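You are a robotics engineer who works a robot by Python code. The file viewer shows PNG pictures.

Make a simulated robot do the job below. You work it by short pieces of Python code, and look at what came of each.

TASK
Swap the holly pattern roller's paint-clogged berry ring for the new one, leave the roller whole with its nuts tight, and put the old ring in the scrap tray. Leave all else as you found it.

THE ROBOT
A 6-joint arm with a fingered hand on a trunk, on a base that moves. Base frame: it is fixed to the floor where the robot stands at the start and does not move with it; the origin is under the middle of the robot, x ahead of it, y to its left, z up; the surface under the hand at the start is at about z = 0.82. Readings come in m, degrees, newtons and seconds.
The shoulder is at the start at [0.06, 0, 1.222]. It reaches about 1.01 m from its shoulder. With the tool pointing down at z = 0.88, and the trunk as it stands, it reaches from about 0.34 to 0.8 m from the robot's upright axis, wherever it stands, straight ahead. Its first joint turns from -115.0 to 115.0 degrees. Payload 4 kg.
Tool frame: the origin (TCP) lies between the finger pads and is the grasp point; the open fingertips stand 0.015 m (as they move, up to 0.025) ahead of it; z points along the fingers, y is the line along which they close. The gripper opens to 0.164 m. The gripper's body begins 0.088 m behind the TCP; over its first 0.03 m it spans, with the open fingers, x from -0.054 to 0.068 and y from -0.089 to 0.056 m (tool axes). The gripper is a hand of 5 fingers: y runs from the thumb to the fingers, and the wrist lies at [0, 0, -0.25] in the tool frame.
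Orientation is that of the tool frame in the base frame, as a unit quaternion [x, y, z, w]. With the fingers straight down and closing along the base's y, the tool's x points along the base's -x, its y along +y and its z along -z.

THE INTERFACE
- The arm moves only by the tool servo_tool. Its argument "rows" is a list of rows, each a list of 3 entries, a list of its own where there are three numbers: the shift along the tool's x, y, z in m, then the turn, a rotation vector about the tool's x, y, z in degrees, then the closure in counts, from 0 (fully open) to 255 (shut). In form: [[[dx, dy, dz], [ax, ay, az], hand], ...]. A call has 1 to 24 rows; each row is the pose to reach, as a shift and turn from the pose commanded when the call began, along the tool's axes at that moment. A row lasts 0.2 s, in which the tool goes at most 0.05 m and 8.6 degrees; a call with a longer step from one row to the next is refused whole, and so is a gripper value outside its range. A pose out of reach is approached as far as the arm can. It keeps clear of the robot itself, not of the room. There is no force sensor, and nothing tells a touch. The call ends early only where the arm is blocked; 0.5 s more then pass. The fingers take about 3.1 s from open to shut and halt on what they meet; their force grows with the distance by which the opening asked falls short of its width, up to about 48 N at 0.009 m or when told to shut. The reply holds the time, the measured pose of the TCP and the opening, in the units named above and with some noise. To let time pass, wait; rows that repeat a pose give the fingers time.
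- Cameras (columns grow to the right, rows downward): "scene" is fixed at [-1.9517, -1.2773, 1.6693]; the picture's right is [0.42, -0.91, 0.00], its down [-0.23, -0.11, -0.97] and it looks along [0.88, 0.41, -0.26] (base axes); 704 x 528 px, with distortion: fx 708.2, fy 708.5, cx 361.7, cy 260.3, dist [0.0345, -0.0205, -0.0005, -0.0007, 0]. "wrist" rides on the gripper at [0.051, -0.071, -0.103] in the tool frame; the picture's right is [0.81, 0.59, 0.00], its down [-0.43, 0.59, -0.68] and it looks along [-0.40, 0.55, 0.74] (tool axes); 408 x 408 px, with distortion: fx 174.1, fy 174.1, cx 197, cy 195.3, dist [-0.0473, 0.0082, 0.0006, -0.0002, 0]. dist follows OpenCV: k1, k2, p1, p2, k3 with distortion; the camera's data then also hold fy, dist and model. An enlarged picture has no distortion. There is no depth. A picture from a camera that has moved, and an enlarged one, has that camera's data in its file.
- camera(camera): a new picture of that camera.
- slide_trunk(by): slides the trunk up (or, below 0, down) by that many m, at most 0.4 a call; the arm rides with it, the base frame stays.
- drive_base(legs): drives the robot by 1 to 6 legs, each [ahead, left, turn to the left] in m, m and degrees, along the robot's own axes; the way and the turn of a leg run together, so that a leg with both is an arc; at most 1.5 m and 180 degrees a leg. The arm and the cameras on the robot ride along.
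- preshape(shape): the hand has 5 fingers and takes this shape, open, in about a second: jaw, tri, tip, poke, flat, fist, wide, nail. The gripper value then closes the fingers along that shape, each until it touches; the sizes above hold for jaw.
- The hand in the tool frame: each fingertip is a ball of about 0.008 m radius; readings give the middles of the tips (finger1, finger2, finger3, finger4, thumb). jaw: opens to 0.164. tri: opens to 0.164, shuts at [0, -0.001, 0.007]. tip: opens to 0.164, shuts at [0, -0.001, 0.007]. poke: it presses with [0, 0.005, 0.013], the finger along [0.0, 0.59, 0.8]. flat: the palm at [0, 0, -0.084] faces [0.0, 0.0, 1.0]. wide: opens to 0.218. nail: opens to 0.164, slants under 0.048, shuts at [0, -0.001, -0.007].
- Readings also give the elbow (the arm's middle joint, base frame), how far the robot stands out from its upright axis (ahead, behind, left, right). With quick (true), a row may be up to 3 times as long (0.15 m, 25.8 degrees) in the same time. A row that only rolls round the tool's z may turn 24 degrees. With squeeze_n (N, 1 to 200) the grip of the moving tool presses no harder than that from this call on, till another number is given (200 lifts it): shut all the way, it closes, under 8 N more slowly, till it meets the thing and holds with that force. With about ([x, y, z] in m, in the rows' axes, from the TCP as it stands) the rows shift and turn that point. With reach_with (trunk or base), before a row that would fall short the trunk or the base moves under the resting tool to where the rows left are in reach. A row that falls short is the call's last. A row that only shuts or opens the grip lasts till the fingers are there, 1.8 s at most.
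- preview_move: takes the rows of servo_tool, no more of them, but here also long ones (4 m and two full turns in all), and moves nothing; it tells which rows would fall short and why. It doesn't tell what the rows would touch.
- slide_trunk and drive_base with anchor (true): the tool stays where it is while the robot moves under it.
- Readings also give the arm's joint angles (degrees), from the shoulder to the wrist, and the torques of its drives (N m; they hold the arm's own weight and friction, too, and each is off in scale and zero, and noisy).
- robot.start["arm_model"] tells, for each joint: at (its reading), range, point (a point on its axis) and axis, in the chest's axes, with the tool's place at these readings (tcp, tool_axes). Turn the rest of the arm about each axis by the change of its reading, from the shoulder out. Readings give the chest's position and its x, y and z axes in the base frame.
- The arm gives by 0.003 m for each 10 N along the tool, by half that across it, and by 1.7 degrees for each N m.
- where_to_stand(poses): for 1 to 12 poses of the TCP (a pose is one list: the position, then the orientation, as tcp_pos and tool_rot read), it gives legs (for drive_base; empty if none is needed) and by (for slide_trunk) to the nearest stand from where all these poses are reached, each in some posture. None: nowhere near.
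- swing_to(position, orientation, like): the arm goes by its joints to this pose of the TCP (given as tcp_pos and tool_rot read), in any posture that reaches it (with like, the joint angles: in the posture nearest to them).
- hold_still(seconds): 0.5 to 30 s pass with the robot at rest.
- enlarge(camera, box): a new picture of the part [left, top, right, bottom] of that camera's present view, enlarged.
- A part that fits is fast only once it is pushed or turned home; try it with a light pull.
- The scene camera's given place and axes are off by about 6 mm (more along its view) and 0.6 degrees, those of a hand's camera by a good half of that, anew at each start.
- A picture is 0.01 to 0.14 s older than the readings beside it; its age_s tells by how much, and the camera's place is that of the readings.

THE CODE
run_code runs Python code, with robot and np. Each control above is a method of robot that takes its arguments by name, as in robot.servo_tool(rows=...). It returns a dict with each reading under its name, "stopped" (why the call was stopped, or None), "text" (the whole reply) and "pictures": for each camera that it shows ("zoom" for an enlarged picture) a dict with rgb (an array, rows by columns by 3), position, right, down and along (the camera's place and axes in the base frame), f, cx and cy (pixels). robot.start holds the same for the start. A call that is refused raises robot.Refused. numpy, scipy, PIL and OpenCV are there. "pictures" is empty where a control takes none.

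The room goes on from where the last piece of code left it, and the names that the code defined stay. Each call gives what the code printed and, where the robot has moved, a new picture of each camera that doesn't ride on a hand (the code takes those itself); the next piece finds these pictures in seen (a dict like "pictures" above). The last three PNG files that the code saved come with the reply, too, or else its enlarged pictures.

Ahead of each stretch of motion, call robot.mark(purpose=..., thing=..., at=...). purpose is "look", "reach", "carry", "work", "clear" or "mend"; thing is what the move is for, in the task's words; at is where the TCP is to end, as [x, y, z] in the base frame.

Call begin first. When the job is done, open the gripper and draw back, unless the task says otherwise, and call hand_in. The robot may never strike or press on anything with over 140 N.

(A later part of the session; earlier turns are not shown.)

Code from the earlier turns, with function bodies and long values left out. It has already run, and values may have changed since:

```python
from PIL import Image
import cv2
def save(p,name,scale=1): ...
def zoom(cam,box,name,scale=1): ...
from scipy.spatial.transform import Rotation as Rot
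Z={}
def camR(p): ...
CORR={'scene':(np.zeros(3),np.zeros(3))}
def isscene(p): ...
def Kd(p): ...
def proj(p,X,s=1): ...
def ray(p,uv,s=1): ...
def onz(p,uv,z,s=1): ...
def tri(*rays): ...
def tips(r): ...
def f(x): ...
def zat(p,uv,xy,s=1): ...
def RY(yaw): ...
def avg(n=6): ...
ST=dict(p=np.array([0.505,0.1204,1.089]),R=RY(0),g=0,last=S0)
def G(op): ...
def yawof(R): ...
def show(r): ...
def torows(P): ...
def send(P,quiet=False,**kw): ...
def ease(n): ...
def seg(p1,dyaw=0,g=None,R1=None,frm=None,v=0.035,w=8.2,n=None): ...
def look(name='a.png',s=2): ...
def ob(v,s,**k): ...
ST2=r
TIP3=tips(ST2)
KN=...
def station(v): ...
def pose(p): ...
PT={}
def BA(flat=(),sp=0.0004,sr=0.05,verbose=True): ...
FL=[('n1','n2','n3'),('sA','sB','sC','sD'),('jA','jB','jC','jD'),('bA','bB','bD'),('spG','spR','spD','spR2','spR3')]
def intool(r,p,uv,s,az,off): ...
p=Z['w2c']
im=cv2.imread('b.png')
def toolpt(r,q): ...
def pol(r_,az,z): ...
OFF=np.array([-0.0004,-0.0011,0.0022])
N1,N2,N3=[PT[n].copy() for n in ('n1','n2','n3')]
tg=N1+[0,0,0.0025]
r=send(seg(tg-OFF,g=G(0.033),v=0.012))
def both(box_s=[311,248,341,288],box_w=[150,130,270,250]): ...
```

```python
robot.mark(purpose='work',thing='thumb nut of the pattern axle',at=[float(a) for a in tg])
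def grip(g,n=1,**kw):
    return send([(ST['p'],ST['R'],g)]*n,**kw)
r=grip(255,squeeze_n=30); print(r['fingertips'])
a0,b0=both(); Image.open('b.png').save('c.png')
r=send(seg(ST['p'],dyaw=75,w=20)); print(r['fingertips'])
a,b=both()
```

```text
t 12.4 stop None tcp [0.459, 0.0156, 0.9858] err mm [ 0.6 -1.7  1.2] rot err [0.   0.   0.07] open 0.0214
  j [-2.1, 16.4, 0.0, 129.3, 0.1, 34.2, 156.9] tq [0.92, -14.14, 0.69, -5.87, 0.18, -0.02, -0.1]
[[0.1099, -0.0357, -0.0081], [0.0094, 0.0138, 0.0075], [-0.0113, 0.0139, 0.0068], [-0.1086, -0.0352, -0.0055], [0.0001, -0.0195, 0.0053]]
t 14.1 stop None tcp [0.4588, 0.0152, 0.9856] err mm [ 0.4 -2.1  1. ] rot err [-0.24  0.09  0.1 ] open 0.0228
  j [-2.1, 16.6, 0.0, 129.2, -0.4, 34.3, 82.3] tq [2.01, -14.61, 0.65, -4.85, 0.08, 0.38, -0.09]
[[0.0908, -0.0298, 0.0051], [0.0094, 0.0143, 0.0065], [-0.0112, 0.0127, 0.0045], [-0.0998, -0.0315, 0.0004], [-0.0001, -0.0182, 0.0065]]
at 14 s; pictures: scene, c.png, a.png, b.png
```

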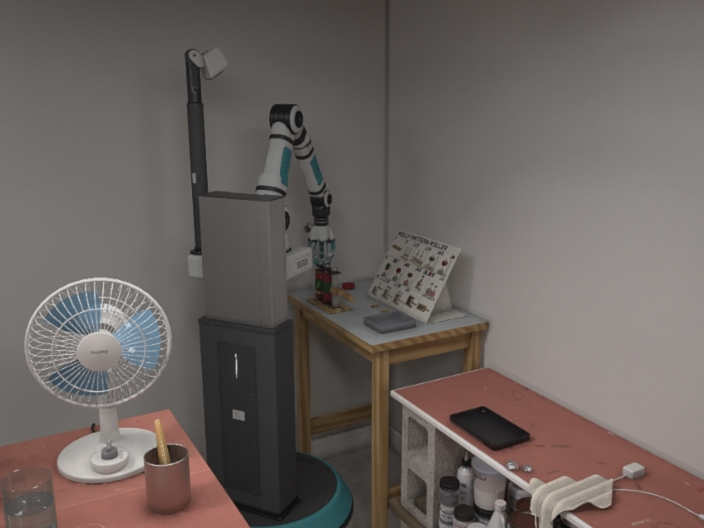

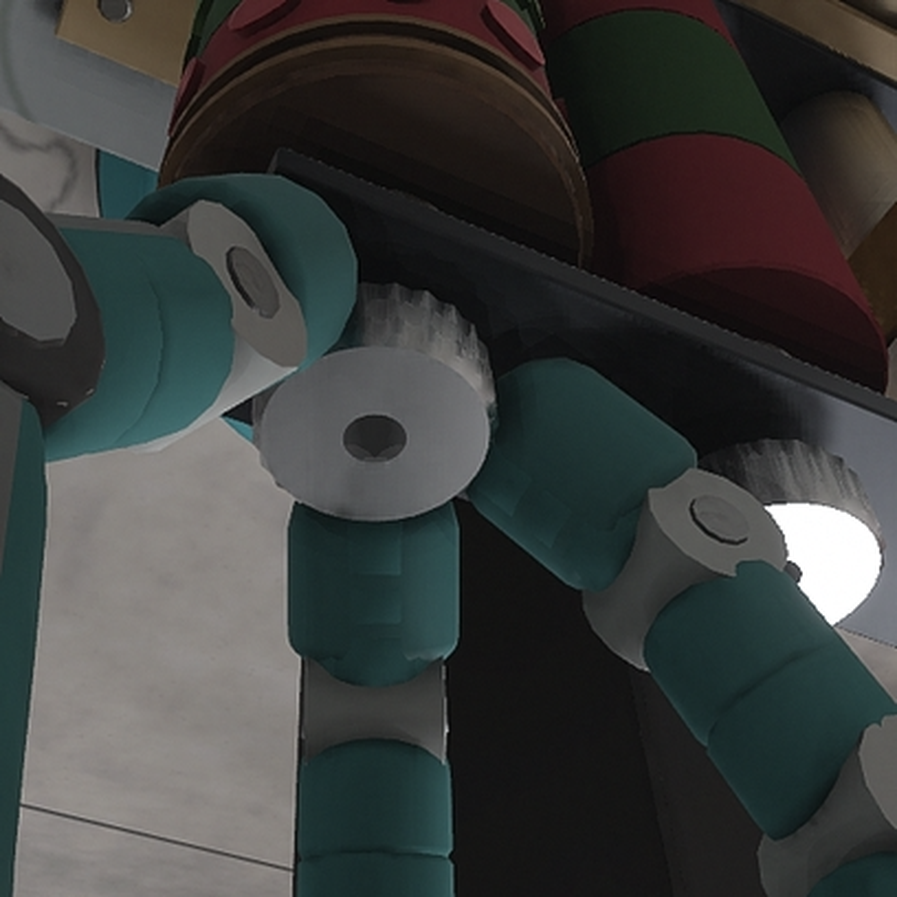

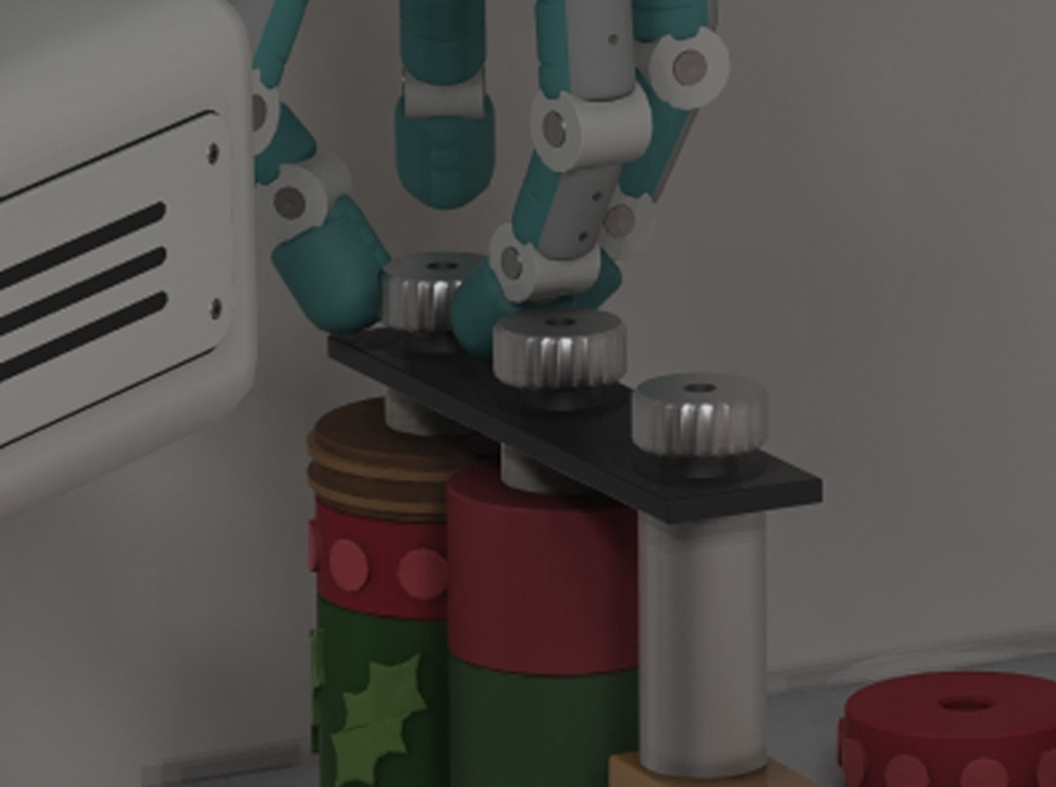

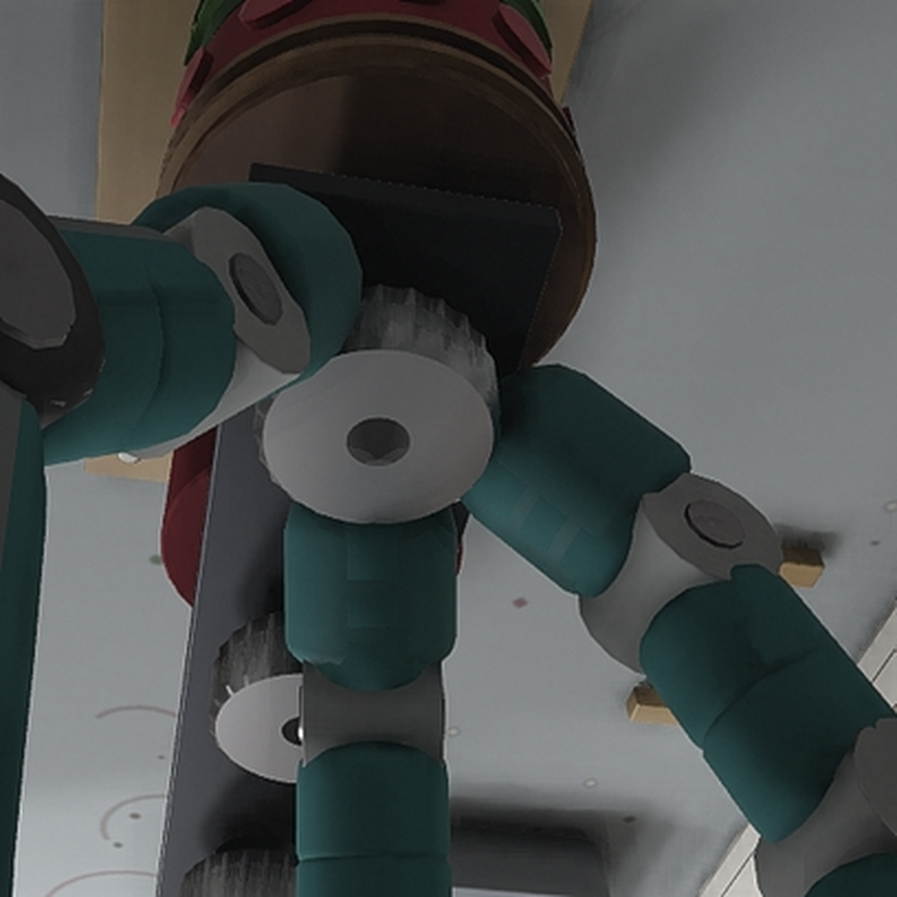

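```python
Z['h4']=zoom('scene',[290,222,355,292],'a.png',1.5)
w=look('b.png')
pv=robot.preview_move(rows=[[[0,0,0],[0,0,0],255]]); print(pv['text'])
```

```text
every row is in reach
fingertips at the last pose, as now bent (base frame): [[0.542, 0.06, 0.981], [0.47, 0.003, 0.98], [0.449, 0.0, 0.981], [0.354, 0.029, 0.986], [0.455, 0.033, 0.98]]
at 14 s; pictures: scene, a.png, b.png
```

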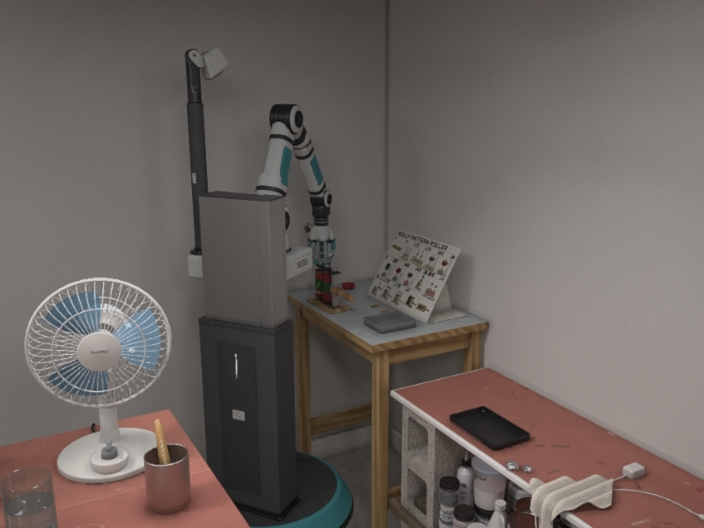

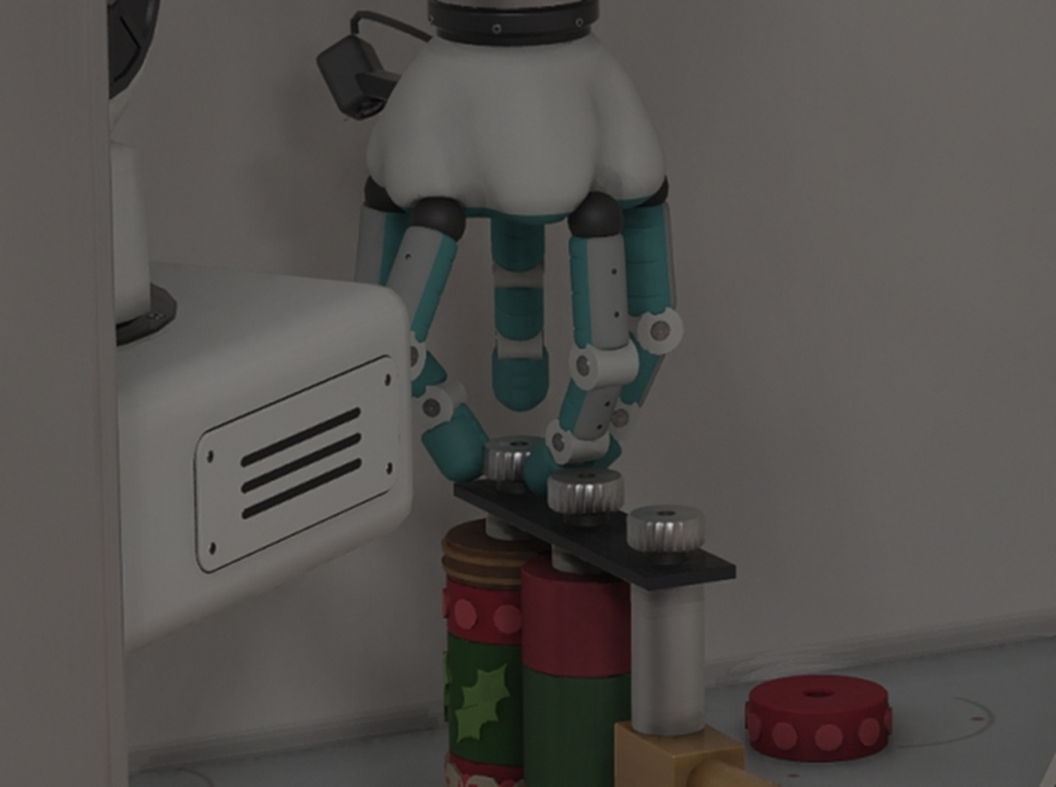

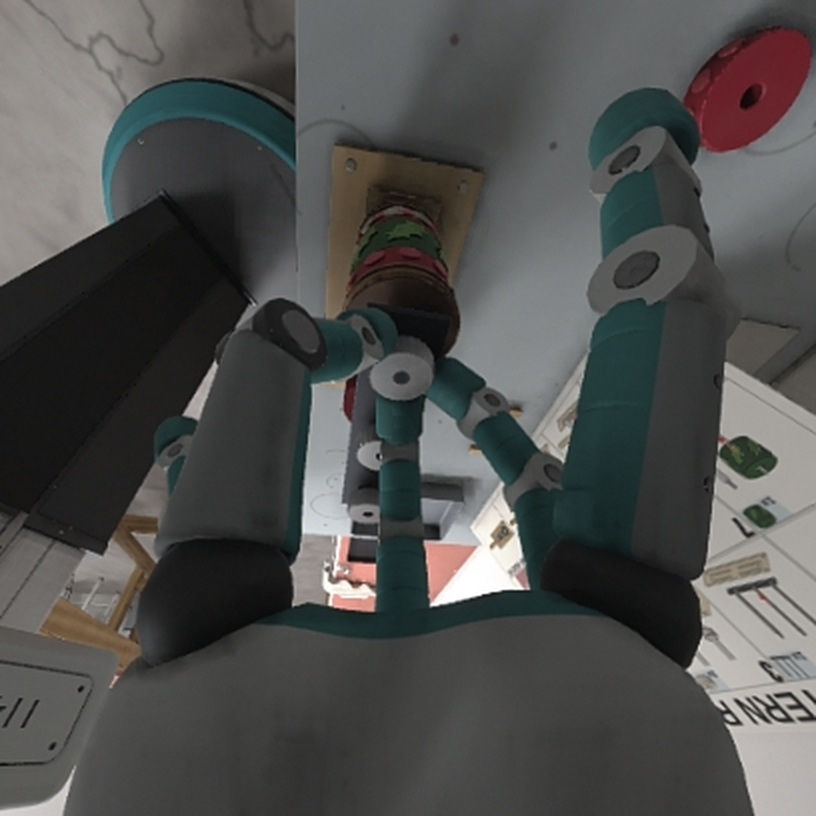

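```python
r=grip(G(0.018),n=2); print(r['fingertips'])
```

```text
t 14.9 stop None tcp [0.4587, 0.0154, 0.9858] err mm [ 0.3 -1.9  1.2] rot err [-0.36  0.2  -0.13] open 0.0225
  j [-2.2, 16.6, 0.0, 129.1, -0.4, 34.4, 82.7] tq [0.7, -14.21, 0.81, -5.82, 0.25, -0.09, -0.1]
[[0.0889, -0.0289, 0.0053], [0.0096, 0.0147, 0.0068], [-0.0101, 0.0146, 0.0061], [-0.0952, -0.0313, 0.0023], [-0.0001, -0.0182, 0.0065]]
at 15 s; pictures: scene
```

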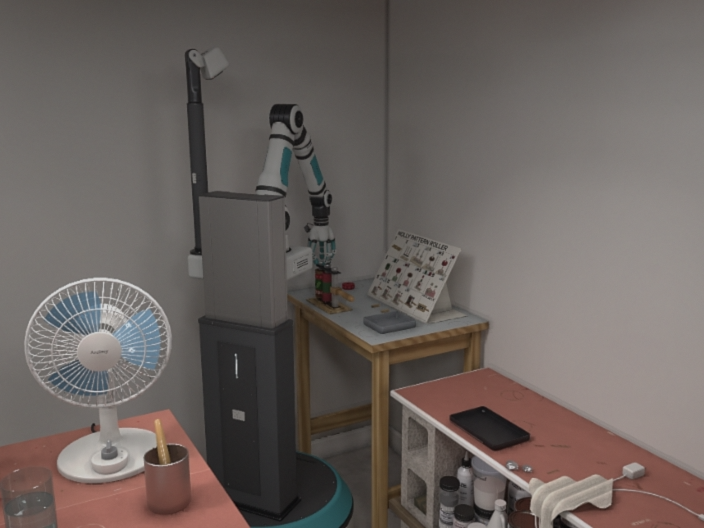

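```python
r=send(seg(ST['p'],dyaw=45,w=20)); print(r['fingertips'])
a,b=both()
```

```text
t 16.1 stop None tcp [0.4583, 0.0149, 0.9859] err mm [-0.1 -2.4  1.3] rot err [0.   0.   0.03] open 0.0224
  j [-2.0, 16.5, 0.0, 129.2, 0.0, 34.3, 37.0] tq [0.57, -14.38, 0.82, -4.34, 0.13, 0.47, -0.08]
[[0.088, -0.0286, 0.0064], [0.0096, 0.0147, 0.0068], [-0.0101, 0.0146, 0.0061], [-0.0993, -0.0322, 0.0007], [-0.0001, -0.0182, 0.0065]]
at 16 s; pictures: scene, a.png, b.png
```

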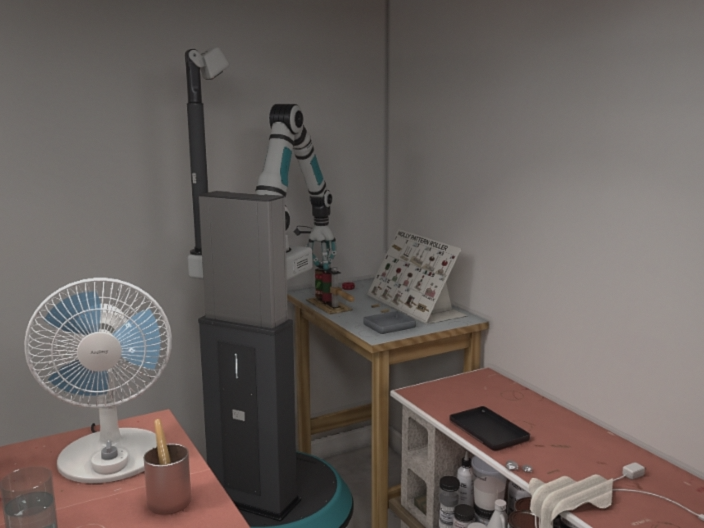

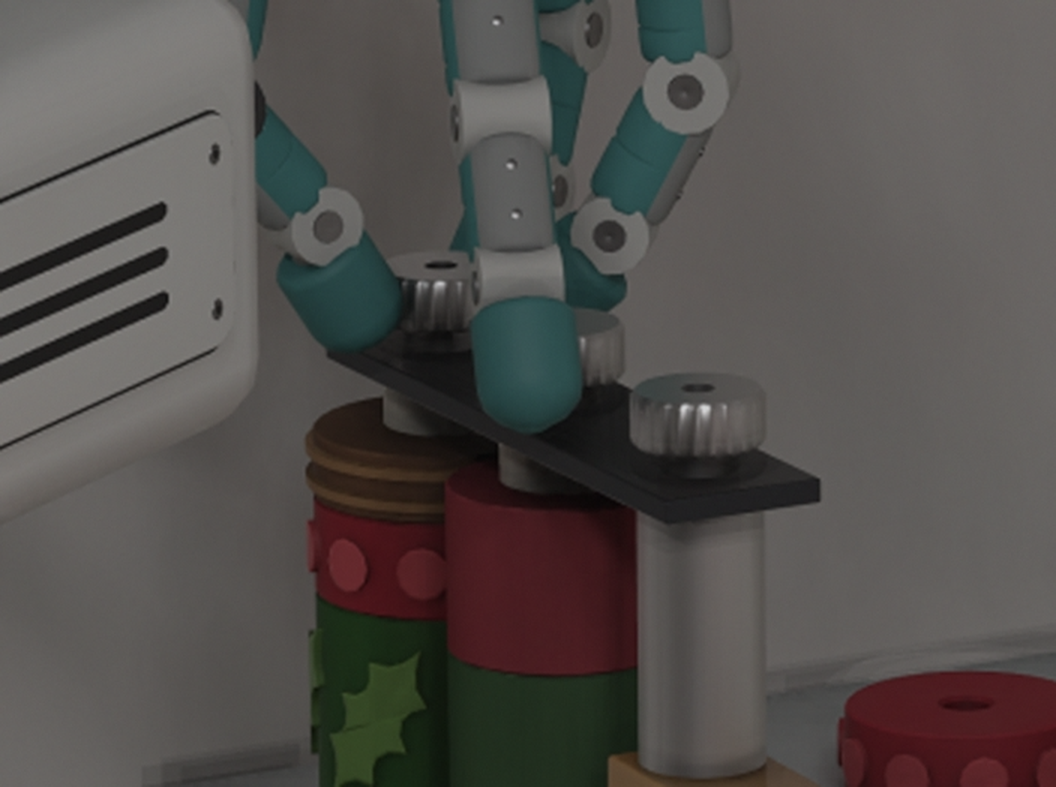

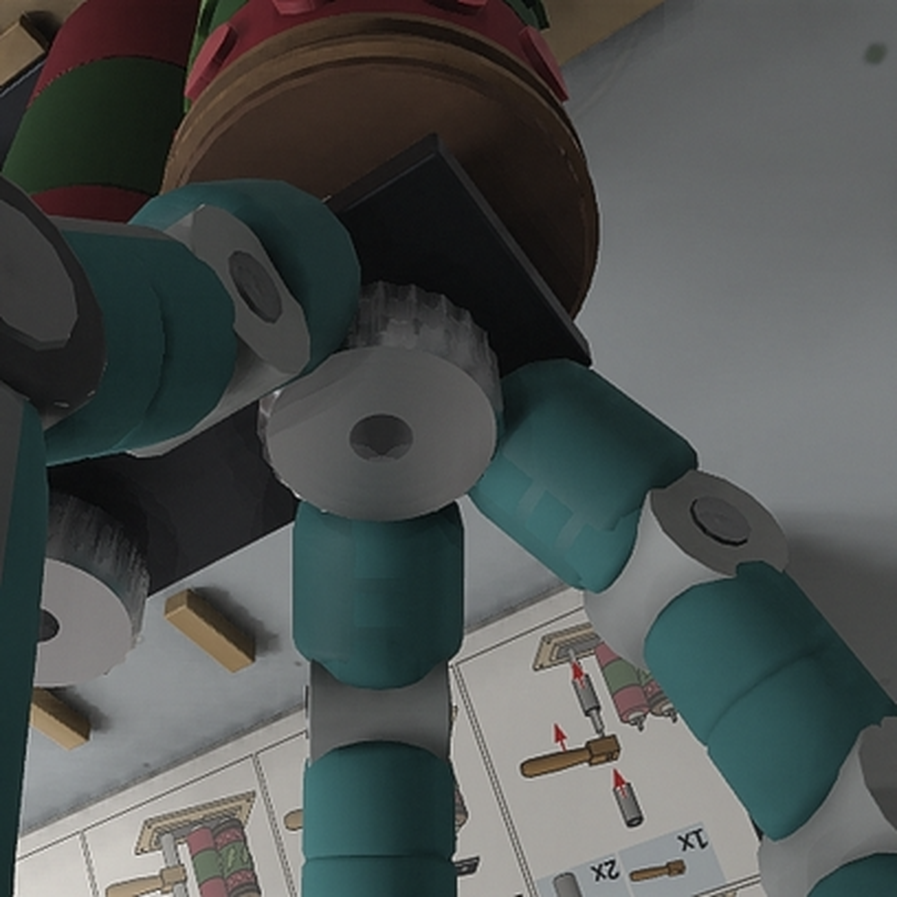

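```python
r=send(seg(ST['p'],dyaw=5,n=2)); print(r['fingertips']); print(tips(r)[3]-N3)
```

```text
t 17.0 stop None tcp [0.4587, 0.0153, 0.9869] err mm [ 0.3 -2.   2.3] rot err [-0.2  -0.11 -0.25] open 0.0216
  j [-2.1, 16.3, 0.0, 129.4, -0.1, 34.2, 32.4] tq [0.97, -13.9, 0.85, -4.09, 0.14, 0.61, -0.13]
[[0.0878, -0.0284, 0.0055], [0.011, 0.0142, 0.0067], [-0.0101, 0.0146, 0.0061], [-0.0993, -0.0322, 0.0007], [-0.0001, -0.019, 0.0055]]
[-0.0123  0.0203  0.002 ]
at 17 s; pictures: scene
```

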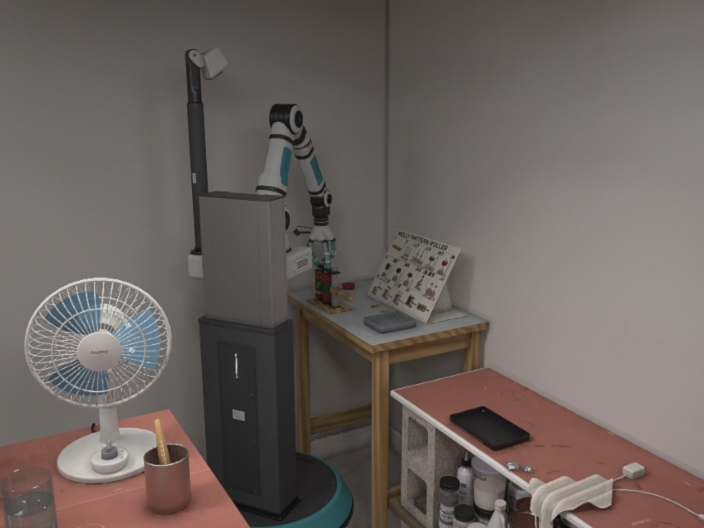

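```python
r=grip(ST['g'],n=3,squeeze_n=8); print(r['fingertips'])
```

```text
t 18.0 stop None tcp [0.4586, 0.0152, 0.9869] err mm [ 0.2 -2.1  2.3] rot err [-0.2  -0.11 -0.25] open 0.0226
  j [-2.1, 16.3, 0.0, 129.4, -0.1, 34.2, 32.5] tq [1.25, -13.43, 0.79, -4.59, 0.1, 0.48, -0.16]
[[0.0878, -0.0284, 0.0055], [0.0106, 0.0147, 0.0072], [-0.0101, 0.0142, 0.0061], [-0.0993, -0.0322, 0.0007], [-0.0001, -0.019, 0.0055]]
at 18 s; pictures: scene
```

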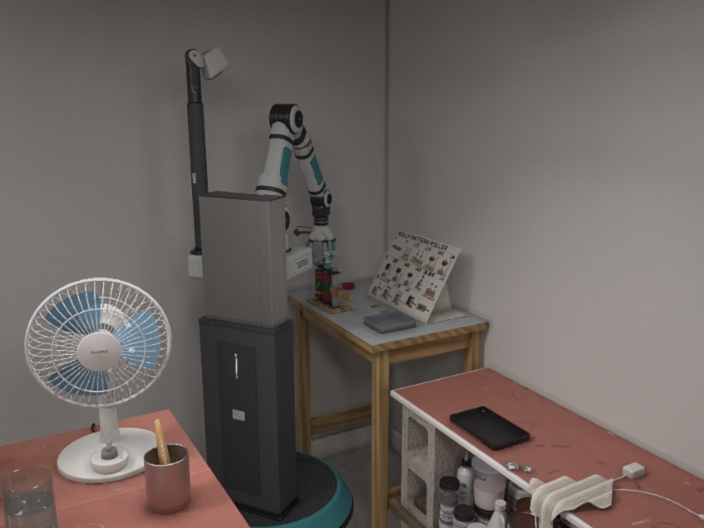

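```python
r=grip(G(0.032),n=2); print(r['fingertips'])
```

```text
t 19.7 stop None tcp [0.4575, 0.0148, 0.9863] err mm [-0.9 -2.5  1.7] rot err [-0.16  0.04 -0.25] open 0.0326
  j [-2.0, 16.4, 0.0, 129.2, -0.2, 34.4, 32.4] tq [0.84, -14.21, 0.9, -5.61, 0.3, -0.05, -0.11]
[[0.1112, -0.0367, -0.0088], [0.0144, 0.0192, 0.0073], [-0.0144, 0.019, 0.0074], [-0.1049, -0.0338, -0.0041], [0.0001, -0.0242, 0.0059]]
at 20 s; pictures: scene
```

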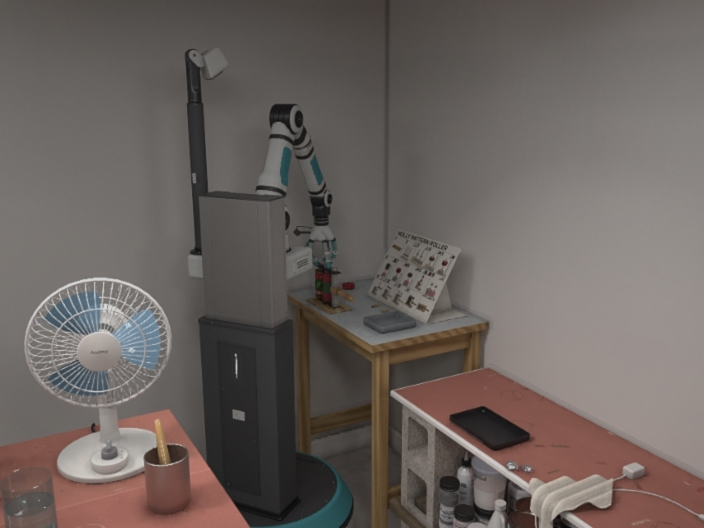

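```python
def roll(d,dz=0,g=None,w=22,**kw):
    P=seg(ST['p']+[0,0,dz],dyaw=d,w=w,g=g)
    try: return send(P,**kw)
    except robot.Refused as e:
        print('refused',e); raise
r=roll(-135,dz=0.001); print(r['fingertips'])
r=grip(G(0.020),squeeze_n=15); print(r['fingertips'])
r=roll(130,dz=0.0003); print(r['fingertips'])
a,b=both()
```

```text
t 22.2 stop None tcp [0.458, 0.0159, 0.9889] err mm [-0.4 -1.4  3.3] rot err [-0.02  0.16 -0.05] open 0.0325
  j [-2.1, 16.2, 0.0, 129.2, 0.0, 34.5, 167.2] tq [0.76, -14.29, 0.8, -4.93, 0.13, 0.01, -0.08]
[[0.1124, -0.036, -0.0102], [0.0124, 0.019, 0.006], [-0.0144, 0.019, 0.0074], [-0.1081, -0.0354, -0.006], [0.0001, -0.0242, 0.0059]]
t 23.9 stop None tcp [0.4585, 0.0138, 0.9865] err mm [ 0.1 -3.5  0.9] rot err [-0.02  0.16 -0.05] open 0.0252
  j [-2.0, 16.3, 0.0, 129.3, 0.0, 34.4, 167.1] tq [0.83, -15.16, 0.94, -6.49, 0.25, -0.17, -0.1]
[[0.0958, -0.0309, 0.0019], [0.0095, 0.0141, 0.0061], [-0.0115, 0.0142, 0.0053], [-0.0946, -0.0316, 0.0027], [-0.0001, -0.0181, 0.0049]]
t 25.9 stop None tcp [0.4586, 0.0158, 0.9881] err mm [ 0.2 -1.5  2.2] rot err [-0.15 -0.21  0.28] open 0.0247
  j [-2.1, 16.1, 0.0, 129.4, -0.2, 34.2, 37.0] tq [1.54, -15.04, 0.81, -5.13, 0.04, 0.43, -0.12]
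[[0.0945, -0.0307, 0.0018], [0.0095, 0.0141, 0.0061], [-0.0103, 0.0139, 0.0051], [-0.0938, -0.0293, 0.0044], [0.0004, -0.0194, 0.0048]]
at 26 s; pictures: scene, a.png, b.png
```

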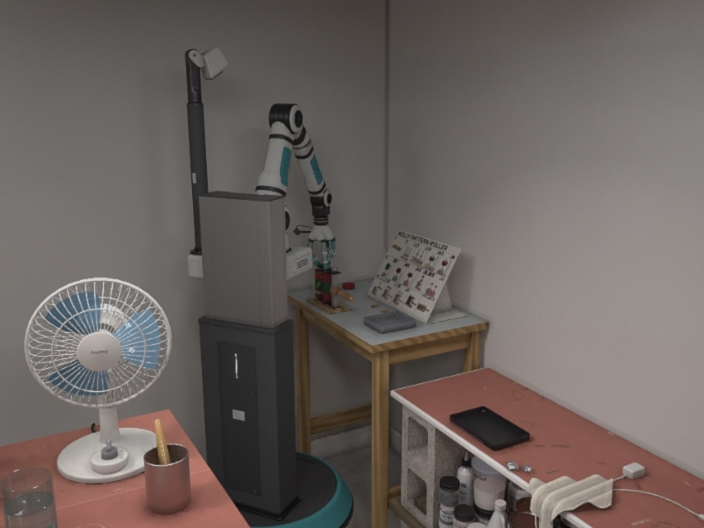

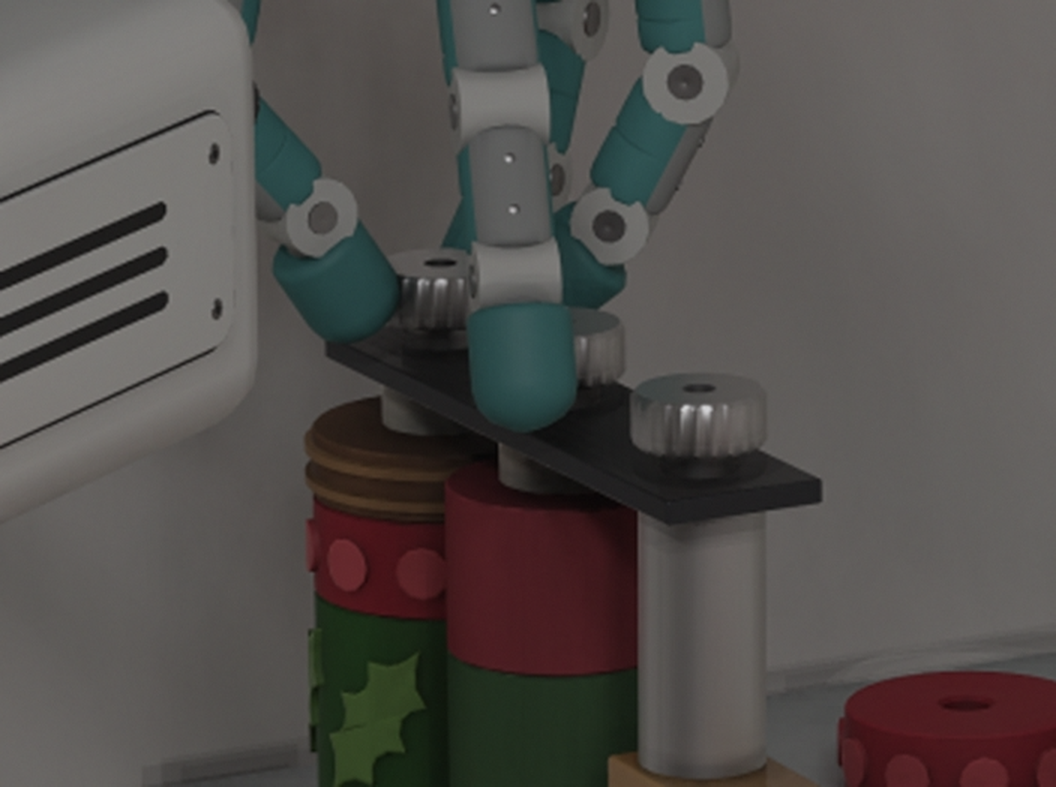

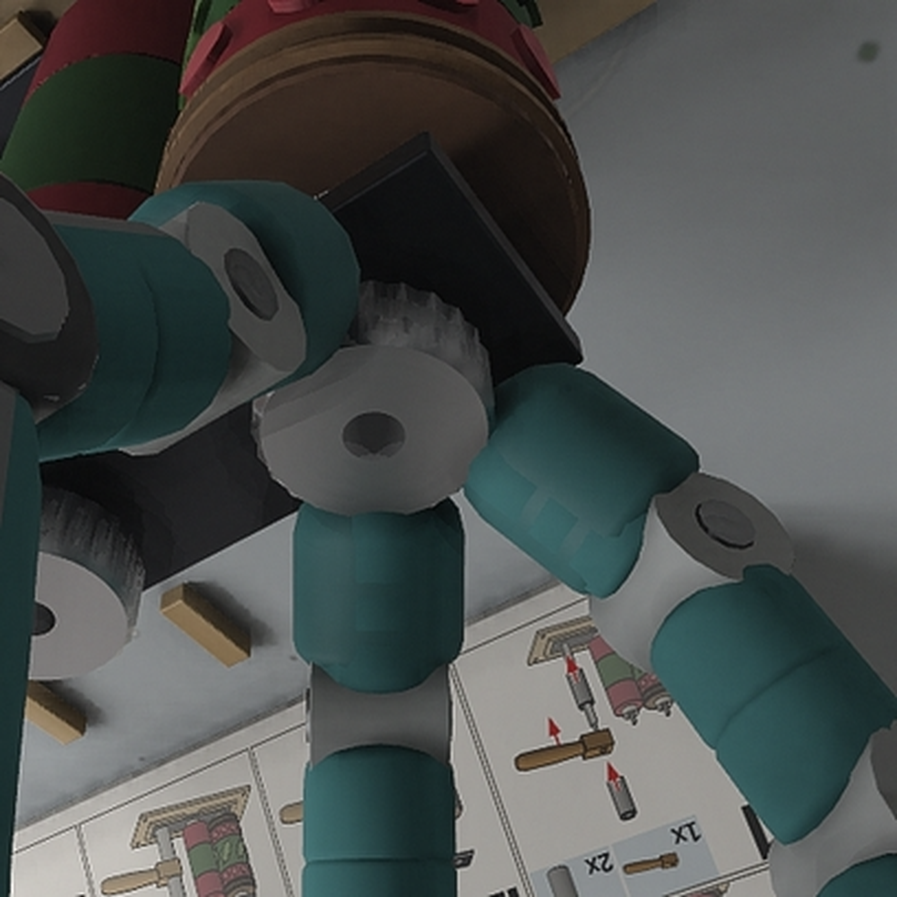

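```python
robot.mark(purpose='reach',thing='thumb nut of the pattern axle',at=[0.458,0.016,0.988])
pn=ST['p'].copy()
P=[(pn,ST['R'],G(0.033))]; P+=seg(pn+[0,0,0.022],frm=P[-1],v=0.012)
r=send(P)
r=robot.preshape(shape='jaw'); ST['g']=0; print(r['fingertips'])
r=send(seg(ST['p'],dyaw=-130,g=G(0.033),n=13)); print(r['fingertips'])
Z['j1']=zoom('scene',[311,240,341,280],'a.png',1.5); b=zoom('wrist',[150,130,270,250],'b.png',2.2)
```

```text
t 27.6 stop None tcp [0.458, 0.0151, 1.0093] err mm [-0.4 -2.2  1.4] rot err [-0.15 -0.21  0.03] open 0.0333
  j [-2.1, 13.2, 0.0, 129.1, -0.2, 37.5, 37.3] tq [1.17, -13.74, 0.71, -6.1, 0.27, 0.04, -0.1]
[[0.0858, -0.0278, 0.0075], [0.0521, 0.0719, 0.0075], [-0.0521, 0.0723, 0.0063], [-0.0871, -0.0281, 0.0058], [-0.0004, -0.0885, 0.0069]]
t 32.1 stop None tcp [0.458, 0.0155, 1.0095] err mm [-0.4 -1.8  1.6] rot err [-0.18  0.14  0.11] open 0.0326
  j [-2.2, 13.3, 0.0, 128.9, -0.1, 37.8, 167.2] tq [0.82, -13.68, 0.76, -6.02, 0.25, -0.11, -0.14]
[[0.0192, -0.006, 0.0047], [0.0121, 0.0156, 0.0047], [-0.0122, 0.0159, 0.0044], [-0.0193, -0.0058, 0.0052], [0.0003, -0.0214, 0.0055]]
at 32 s; pictures: scene, a.png, b.png
```

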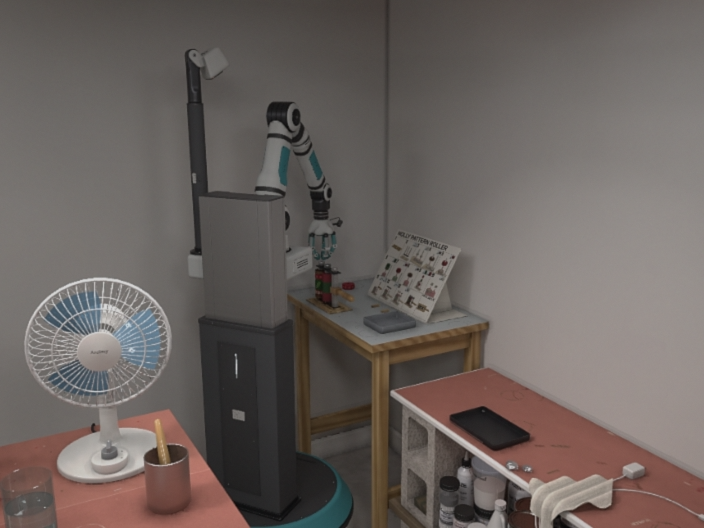

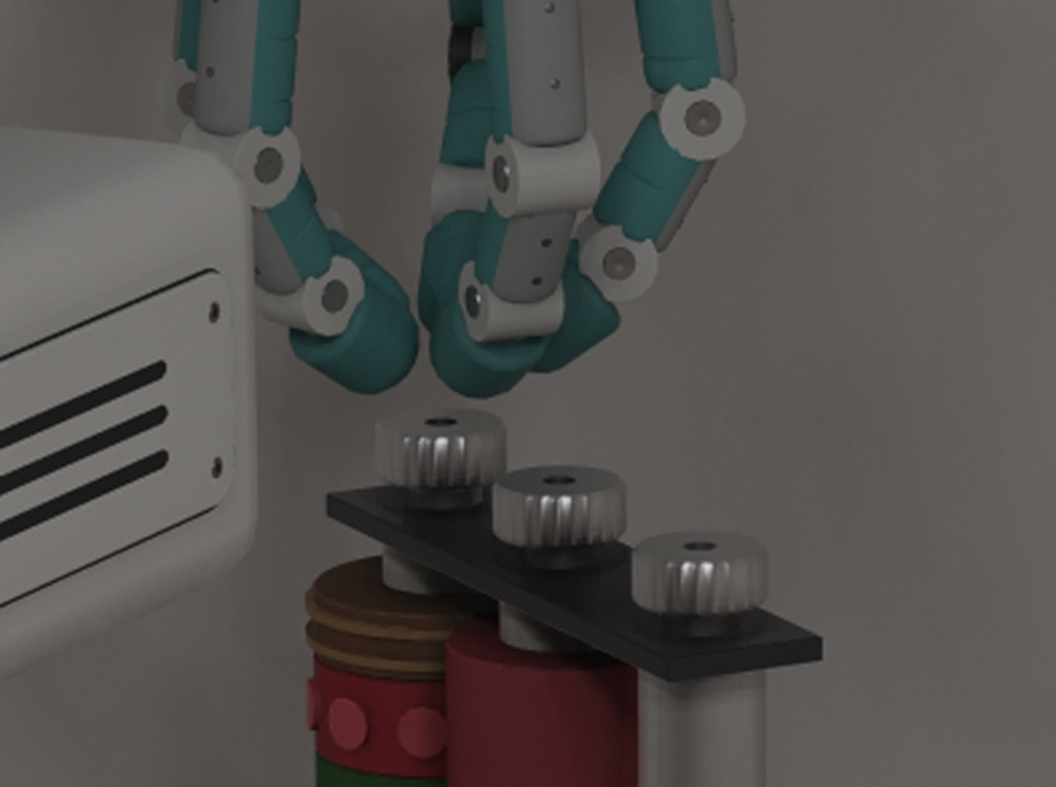

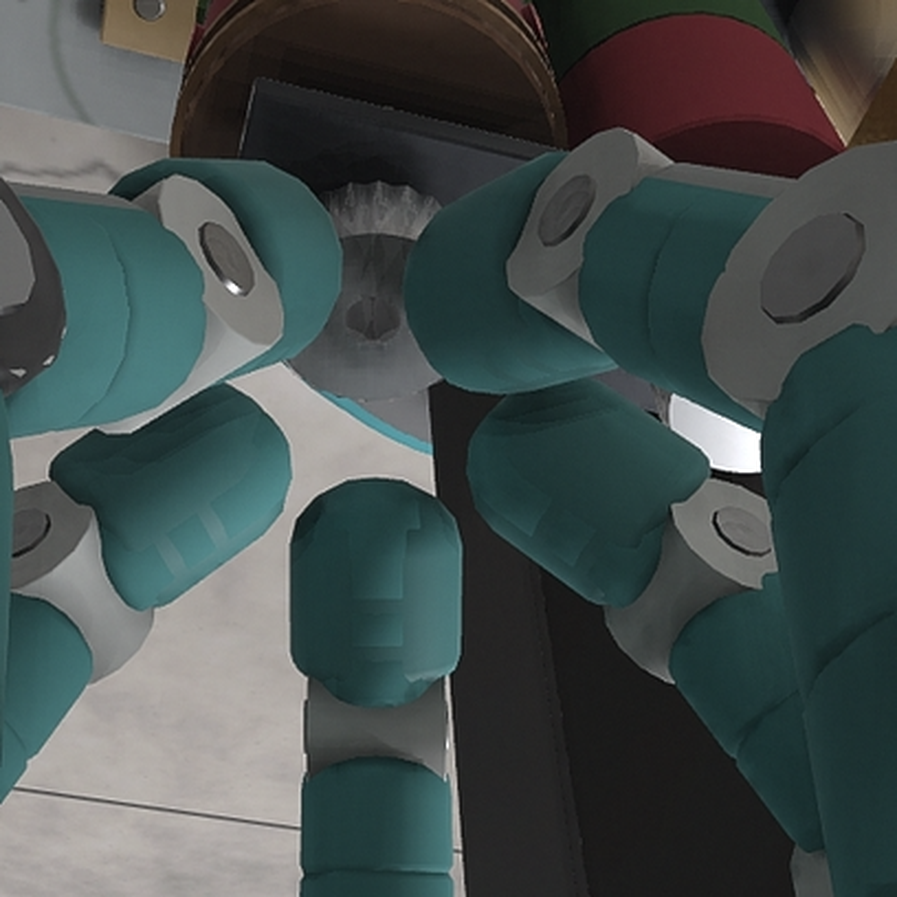

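```python
def rad(r): 
    f=np.array(r['fingertips']); return np.round(np.hypot(f[:,0],f[:,1])*1000,1), np.round(f[:,2]*1000,1)
OFF=np.array([-0.0004,-0.0016,0.0020])
tg=np.array([0.4583,0.0158,0.9852-0.004+0.0055])
r=send(seg(tg-OFF,g=G(0.039),n=3)); print(rad(r))
a,b=both()
```

```text
t 33.2 stop None tcp [0.4572, 0.0158, 0.9878] err mm [-1.5 -1.6  3.1] rot err [-0.5   0.1  -0.05] open 0.04
  j [-2.3, 16.3, 0.0, 129.2, -0.6, 34.6, 167.7] tq [0.83, -11.33, 0.8, -4.0, 0.1, 0.08, -0.06]
(array([27.8, 24.7, 26.8, 28.4, 27.5]), array([6.2, 4.5, 5.8, 5.7, 6.2]))
at 33 s; pictures: scene, a.png, b.png
```

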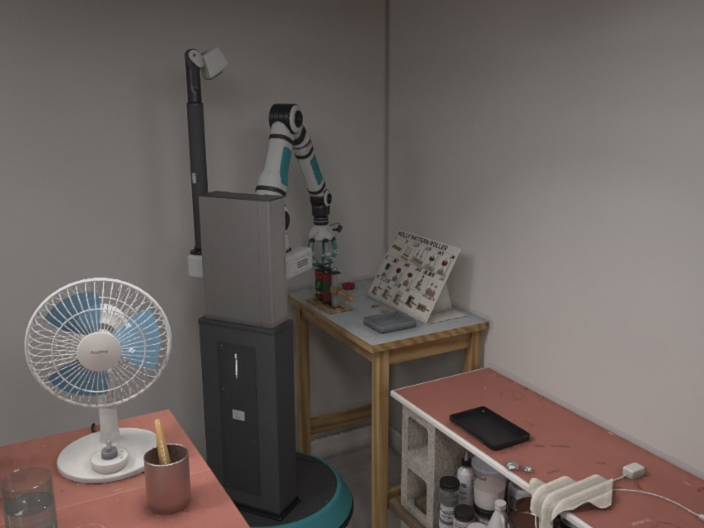

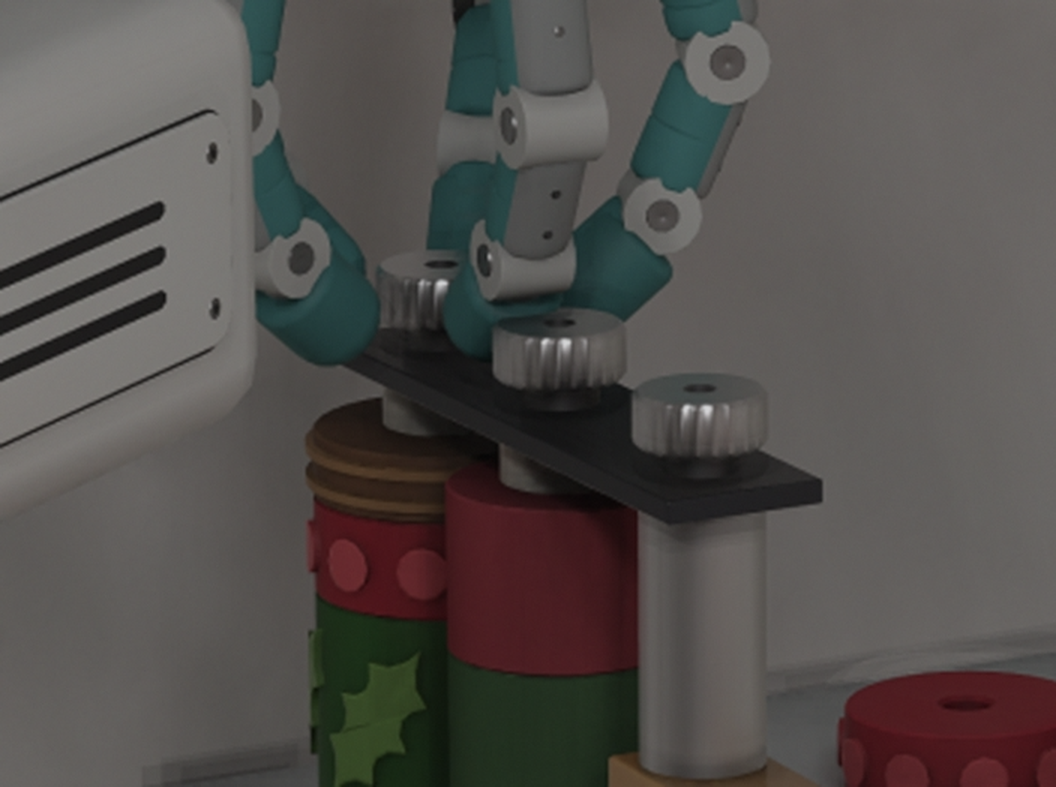

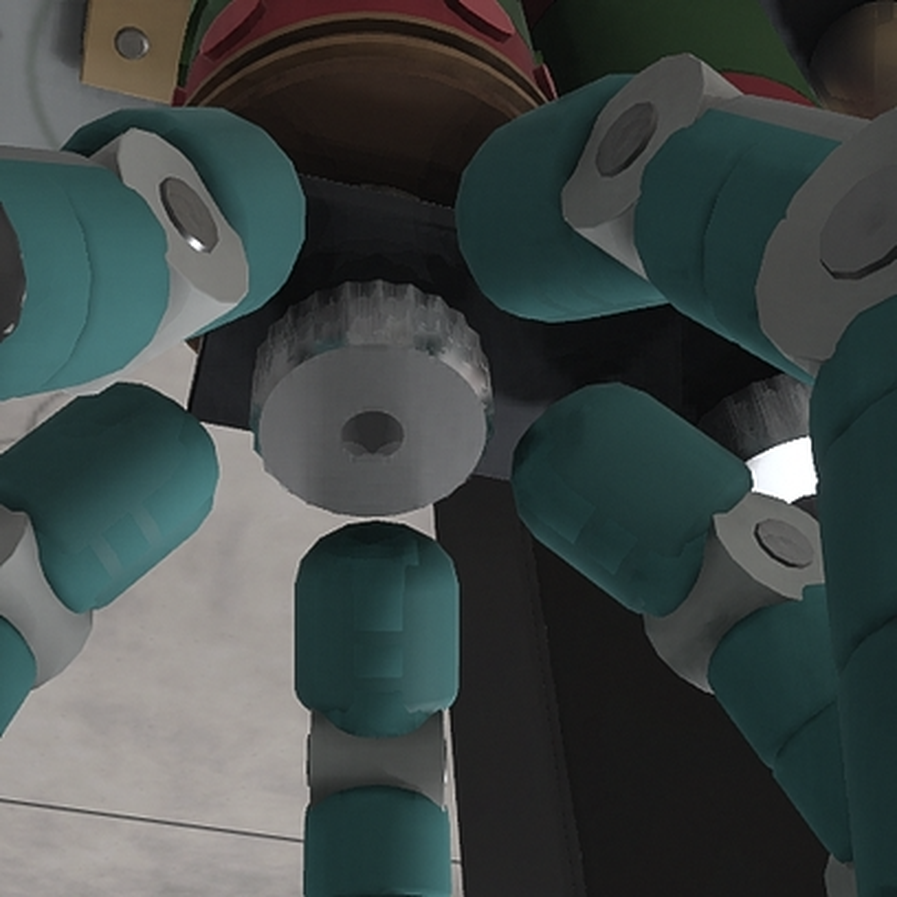

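```python
robot.mark(purpose='work',thing='thumb nut of the pattern axle',at=[0.458,0.016,0.989])
r=grip(255,squeeze_n=15); print(rad(r))
r=roll(335,dz=0.0011); print(rad(r))
a,b=both()
```

```text
t 34.5 stop None tcp [0.4569, 0.0143, 0.9857] err mm [-1.8 -3.1  1. ] rot err [-0.25  0.05  0.11] open 0.0229
  j [-2.1, 16.5, 0.0, 129.4, -0.2, 34.1, 167.1] tq [0.87, -14.13, 0.83, -5.67, 0.22, -0.04, -0.1]
(array([18.3, 17.4, 16.2, 18.7, 18.8]), array([5.9, 6.4, 6. , 6. , 6.5]))
t 38.6 stop None tcp [0.4583, 0.015, 0.9865] err mm [-0.4 -2.4  0.7] rot err [-0.1  -0.24  0.02] open 0.0219
  j [-2.1, 16.3, 0.0, 129.4, 0.0, 34.0, -168.0] tq [0.81, -15.31, 0.79, -7.06, 0.03, -0.18, -0.07]
(array([16.7, 17.4, 16.2, 18.7, 18.1]), array([6.5, 6.4, 6. , 6. , 5.7]))
at 39 s; pictures: scene, a.png, b.png
```

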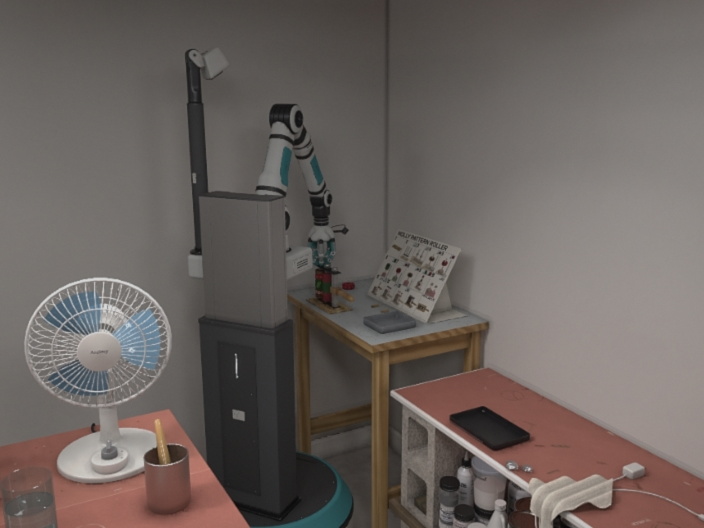

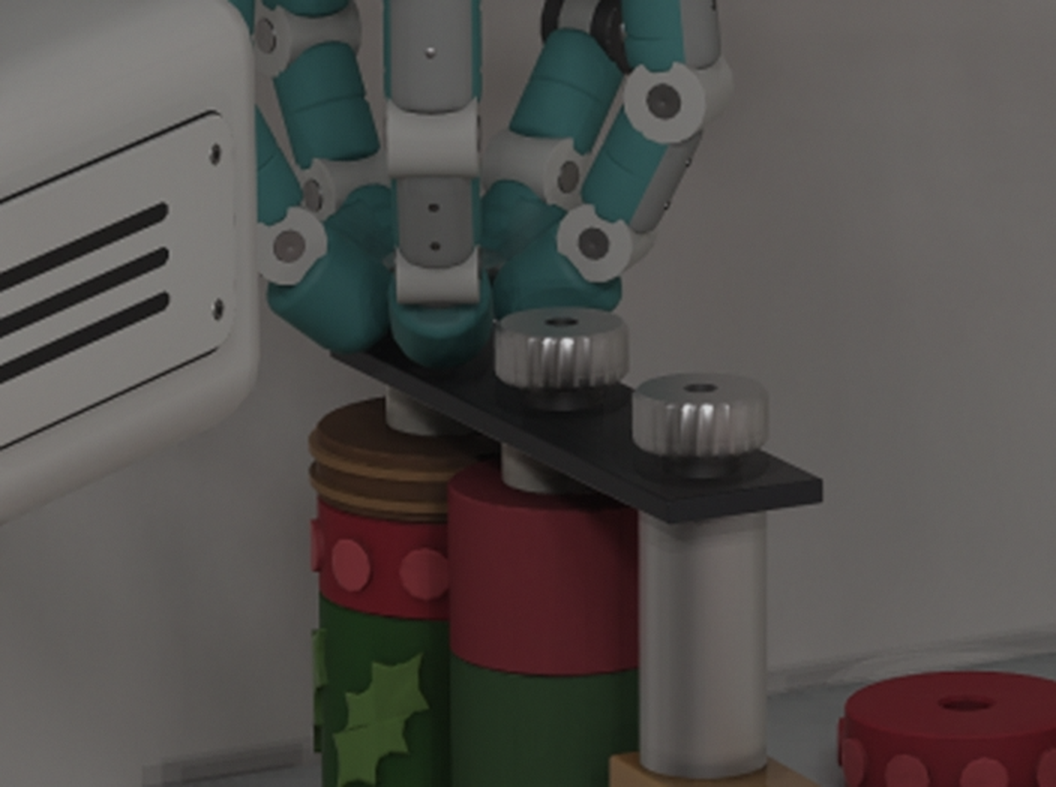

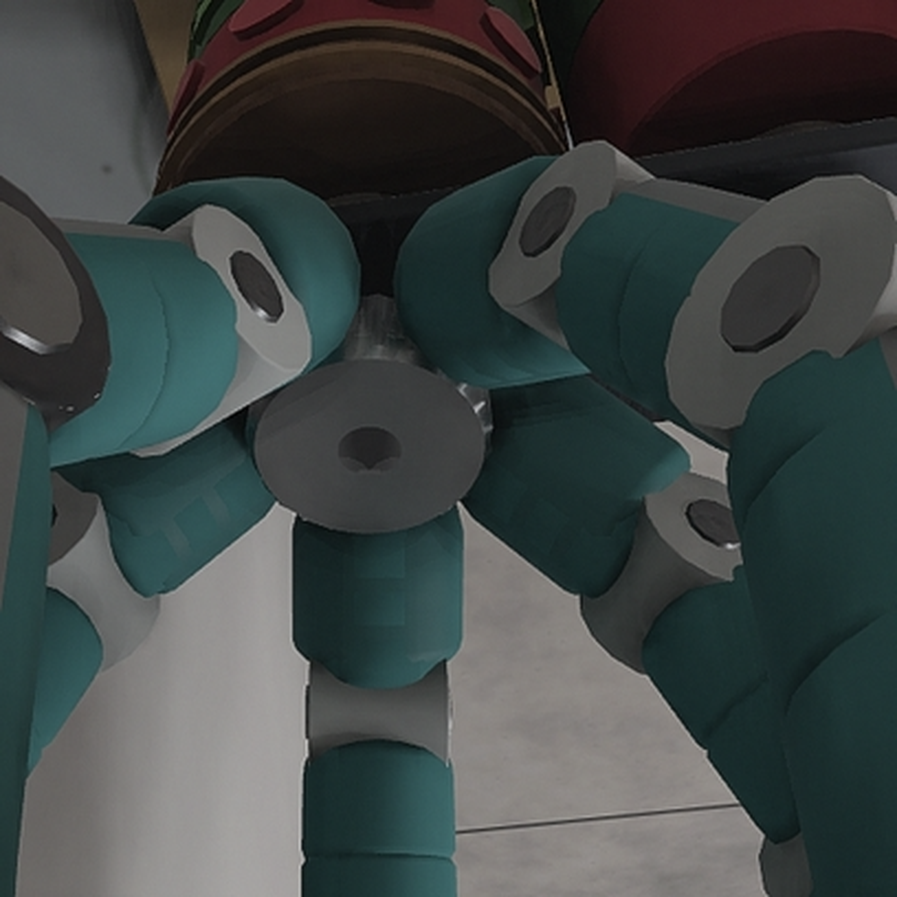

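```python
def gray(p): return cv2.cvtColor(np.asarray(p['rgb']).astype(np.uint8),cv2.COLOR_RGB2GRAY).astype(np.float32)
def shift(pa,pb,box,s=1.5,m=25):
    x0,y0,x1,y1=[int(v/s) for v in box]; A=gray(pa)[y0:y1,x0:x1]
    X0,Y0=max(0,x0-m),max(0,y0-m); B=gray(pb)[Y0:y1+m,X0:x1+m]
    c=cv2.matchTemplate(B,A,cv2.TM_CCOEFF_NORMED); _,mx,_,(i,j)=cv2.minMaxLoc(c)
    def sub(a,b,d): return 0.5*(a-d)/(a-2*b+d) if a-2*b+d!=0 else 0
    di=sub(c[j,i-1],c[j,i],c[j,i+1]) if 0<i<c.shape[1]-1 else 0; dj=sub(c[j-1,i],c[j,i],c[j+1,i]) if 0<j<c.shape[0]-1 else 0
    k=2.8/pa['f']*1000
    return np.round([(X0+i+di-x0)*k,-(Y0+j+dj-y0)*k/0.97,mx],2)  # right mm, up mm, score
REF=a0
def rollerpos(p): return dict(pat=shift(REF,p,(300,500,440,760)),bar=shift(REF,p,(640,470,830,560)))
print(rollerpos(a))
r=send(seg(ST['p']+[0,0,0.004],n=2)); print(rad(r))
a,b=both(); print(rollerpos(a))
```

```text
{'pat': array([ 0.57, -0.04,  0.99]), 'bar': array([ 0.44, -0.01,  1.  ])}
t 39.5 stop None tcp [0.4582, 0.0137, 0.9882] err mm [-0.5 -3.7 -1.6] rot err [-0.15  0.18  0.02] open 0.0219
  j [-2.0, 16.0, 0.0, 129.4, -0.2, 34.7, -167.8] tq [-0.31, -18.64, 0.95, -8.92, 0.45, -0.62, -0.05]
(array([18.7, 16.8, 16.2, 18.7, 19. ]), array([6. , 6.1, 6. , 6. , 5.7]))
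{'pat': array([0.63, 1.6 , 0.98]), 'bar': array([ 1.43, -0.04,  1.  ])}
at 39 s; pictures: scene, a.png, b.png
```

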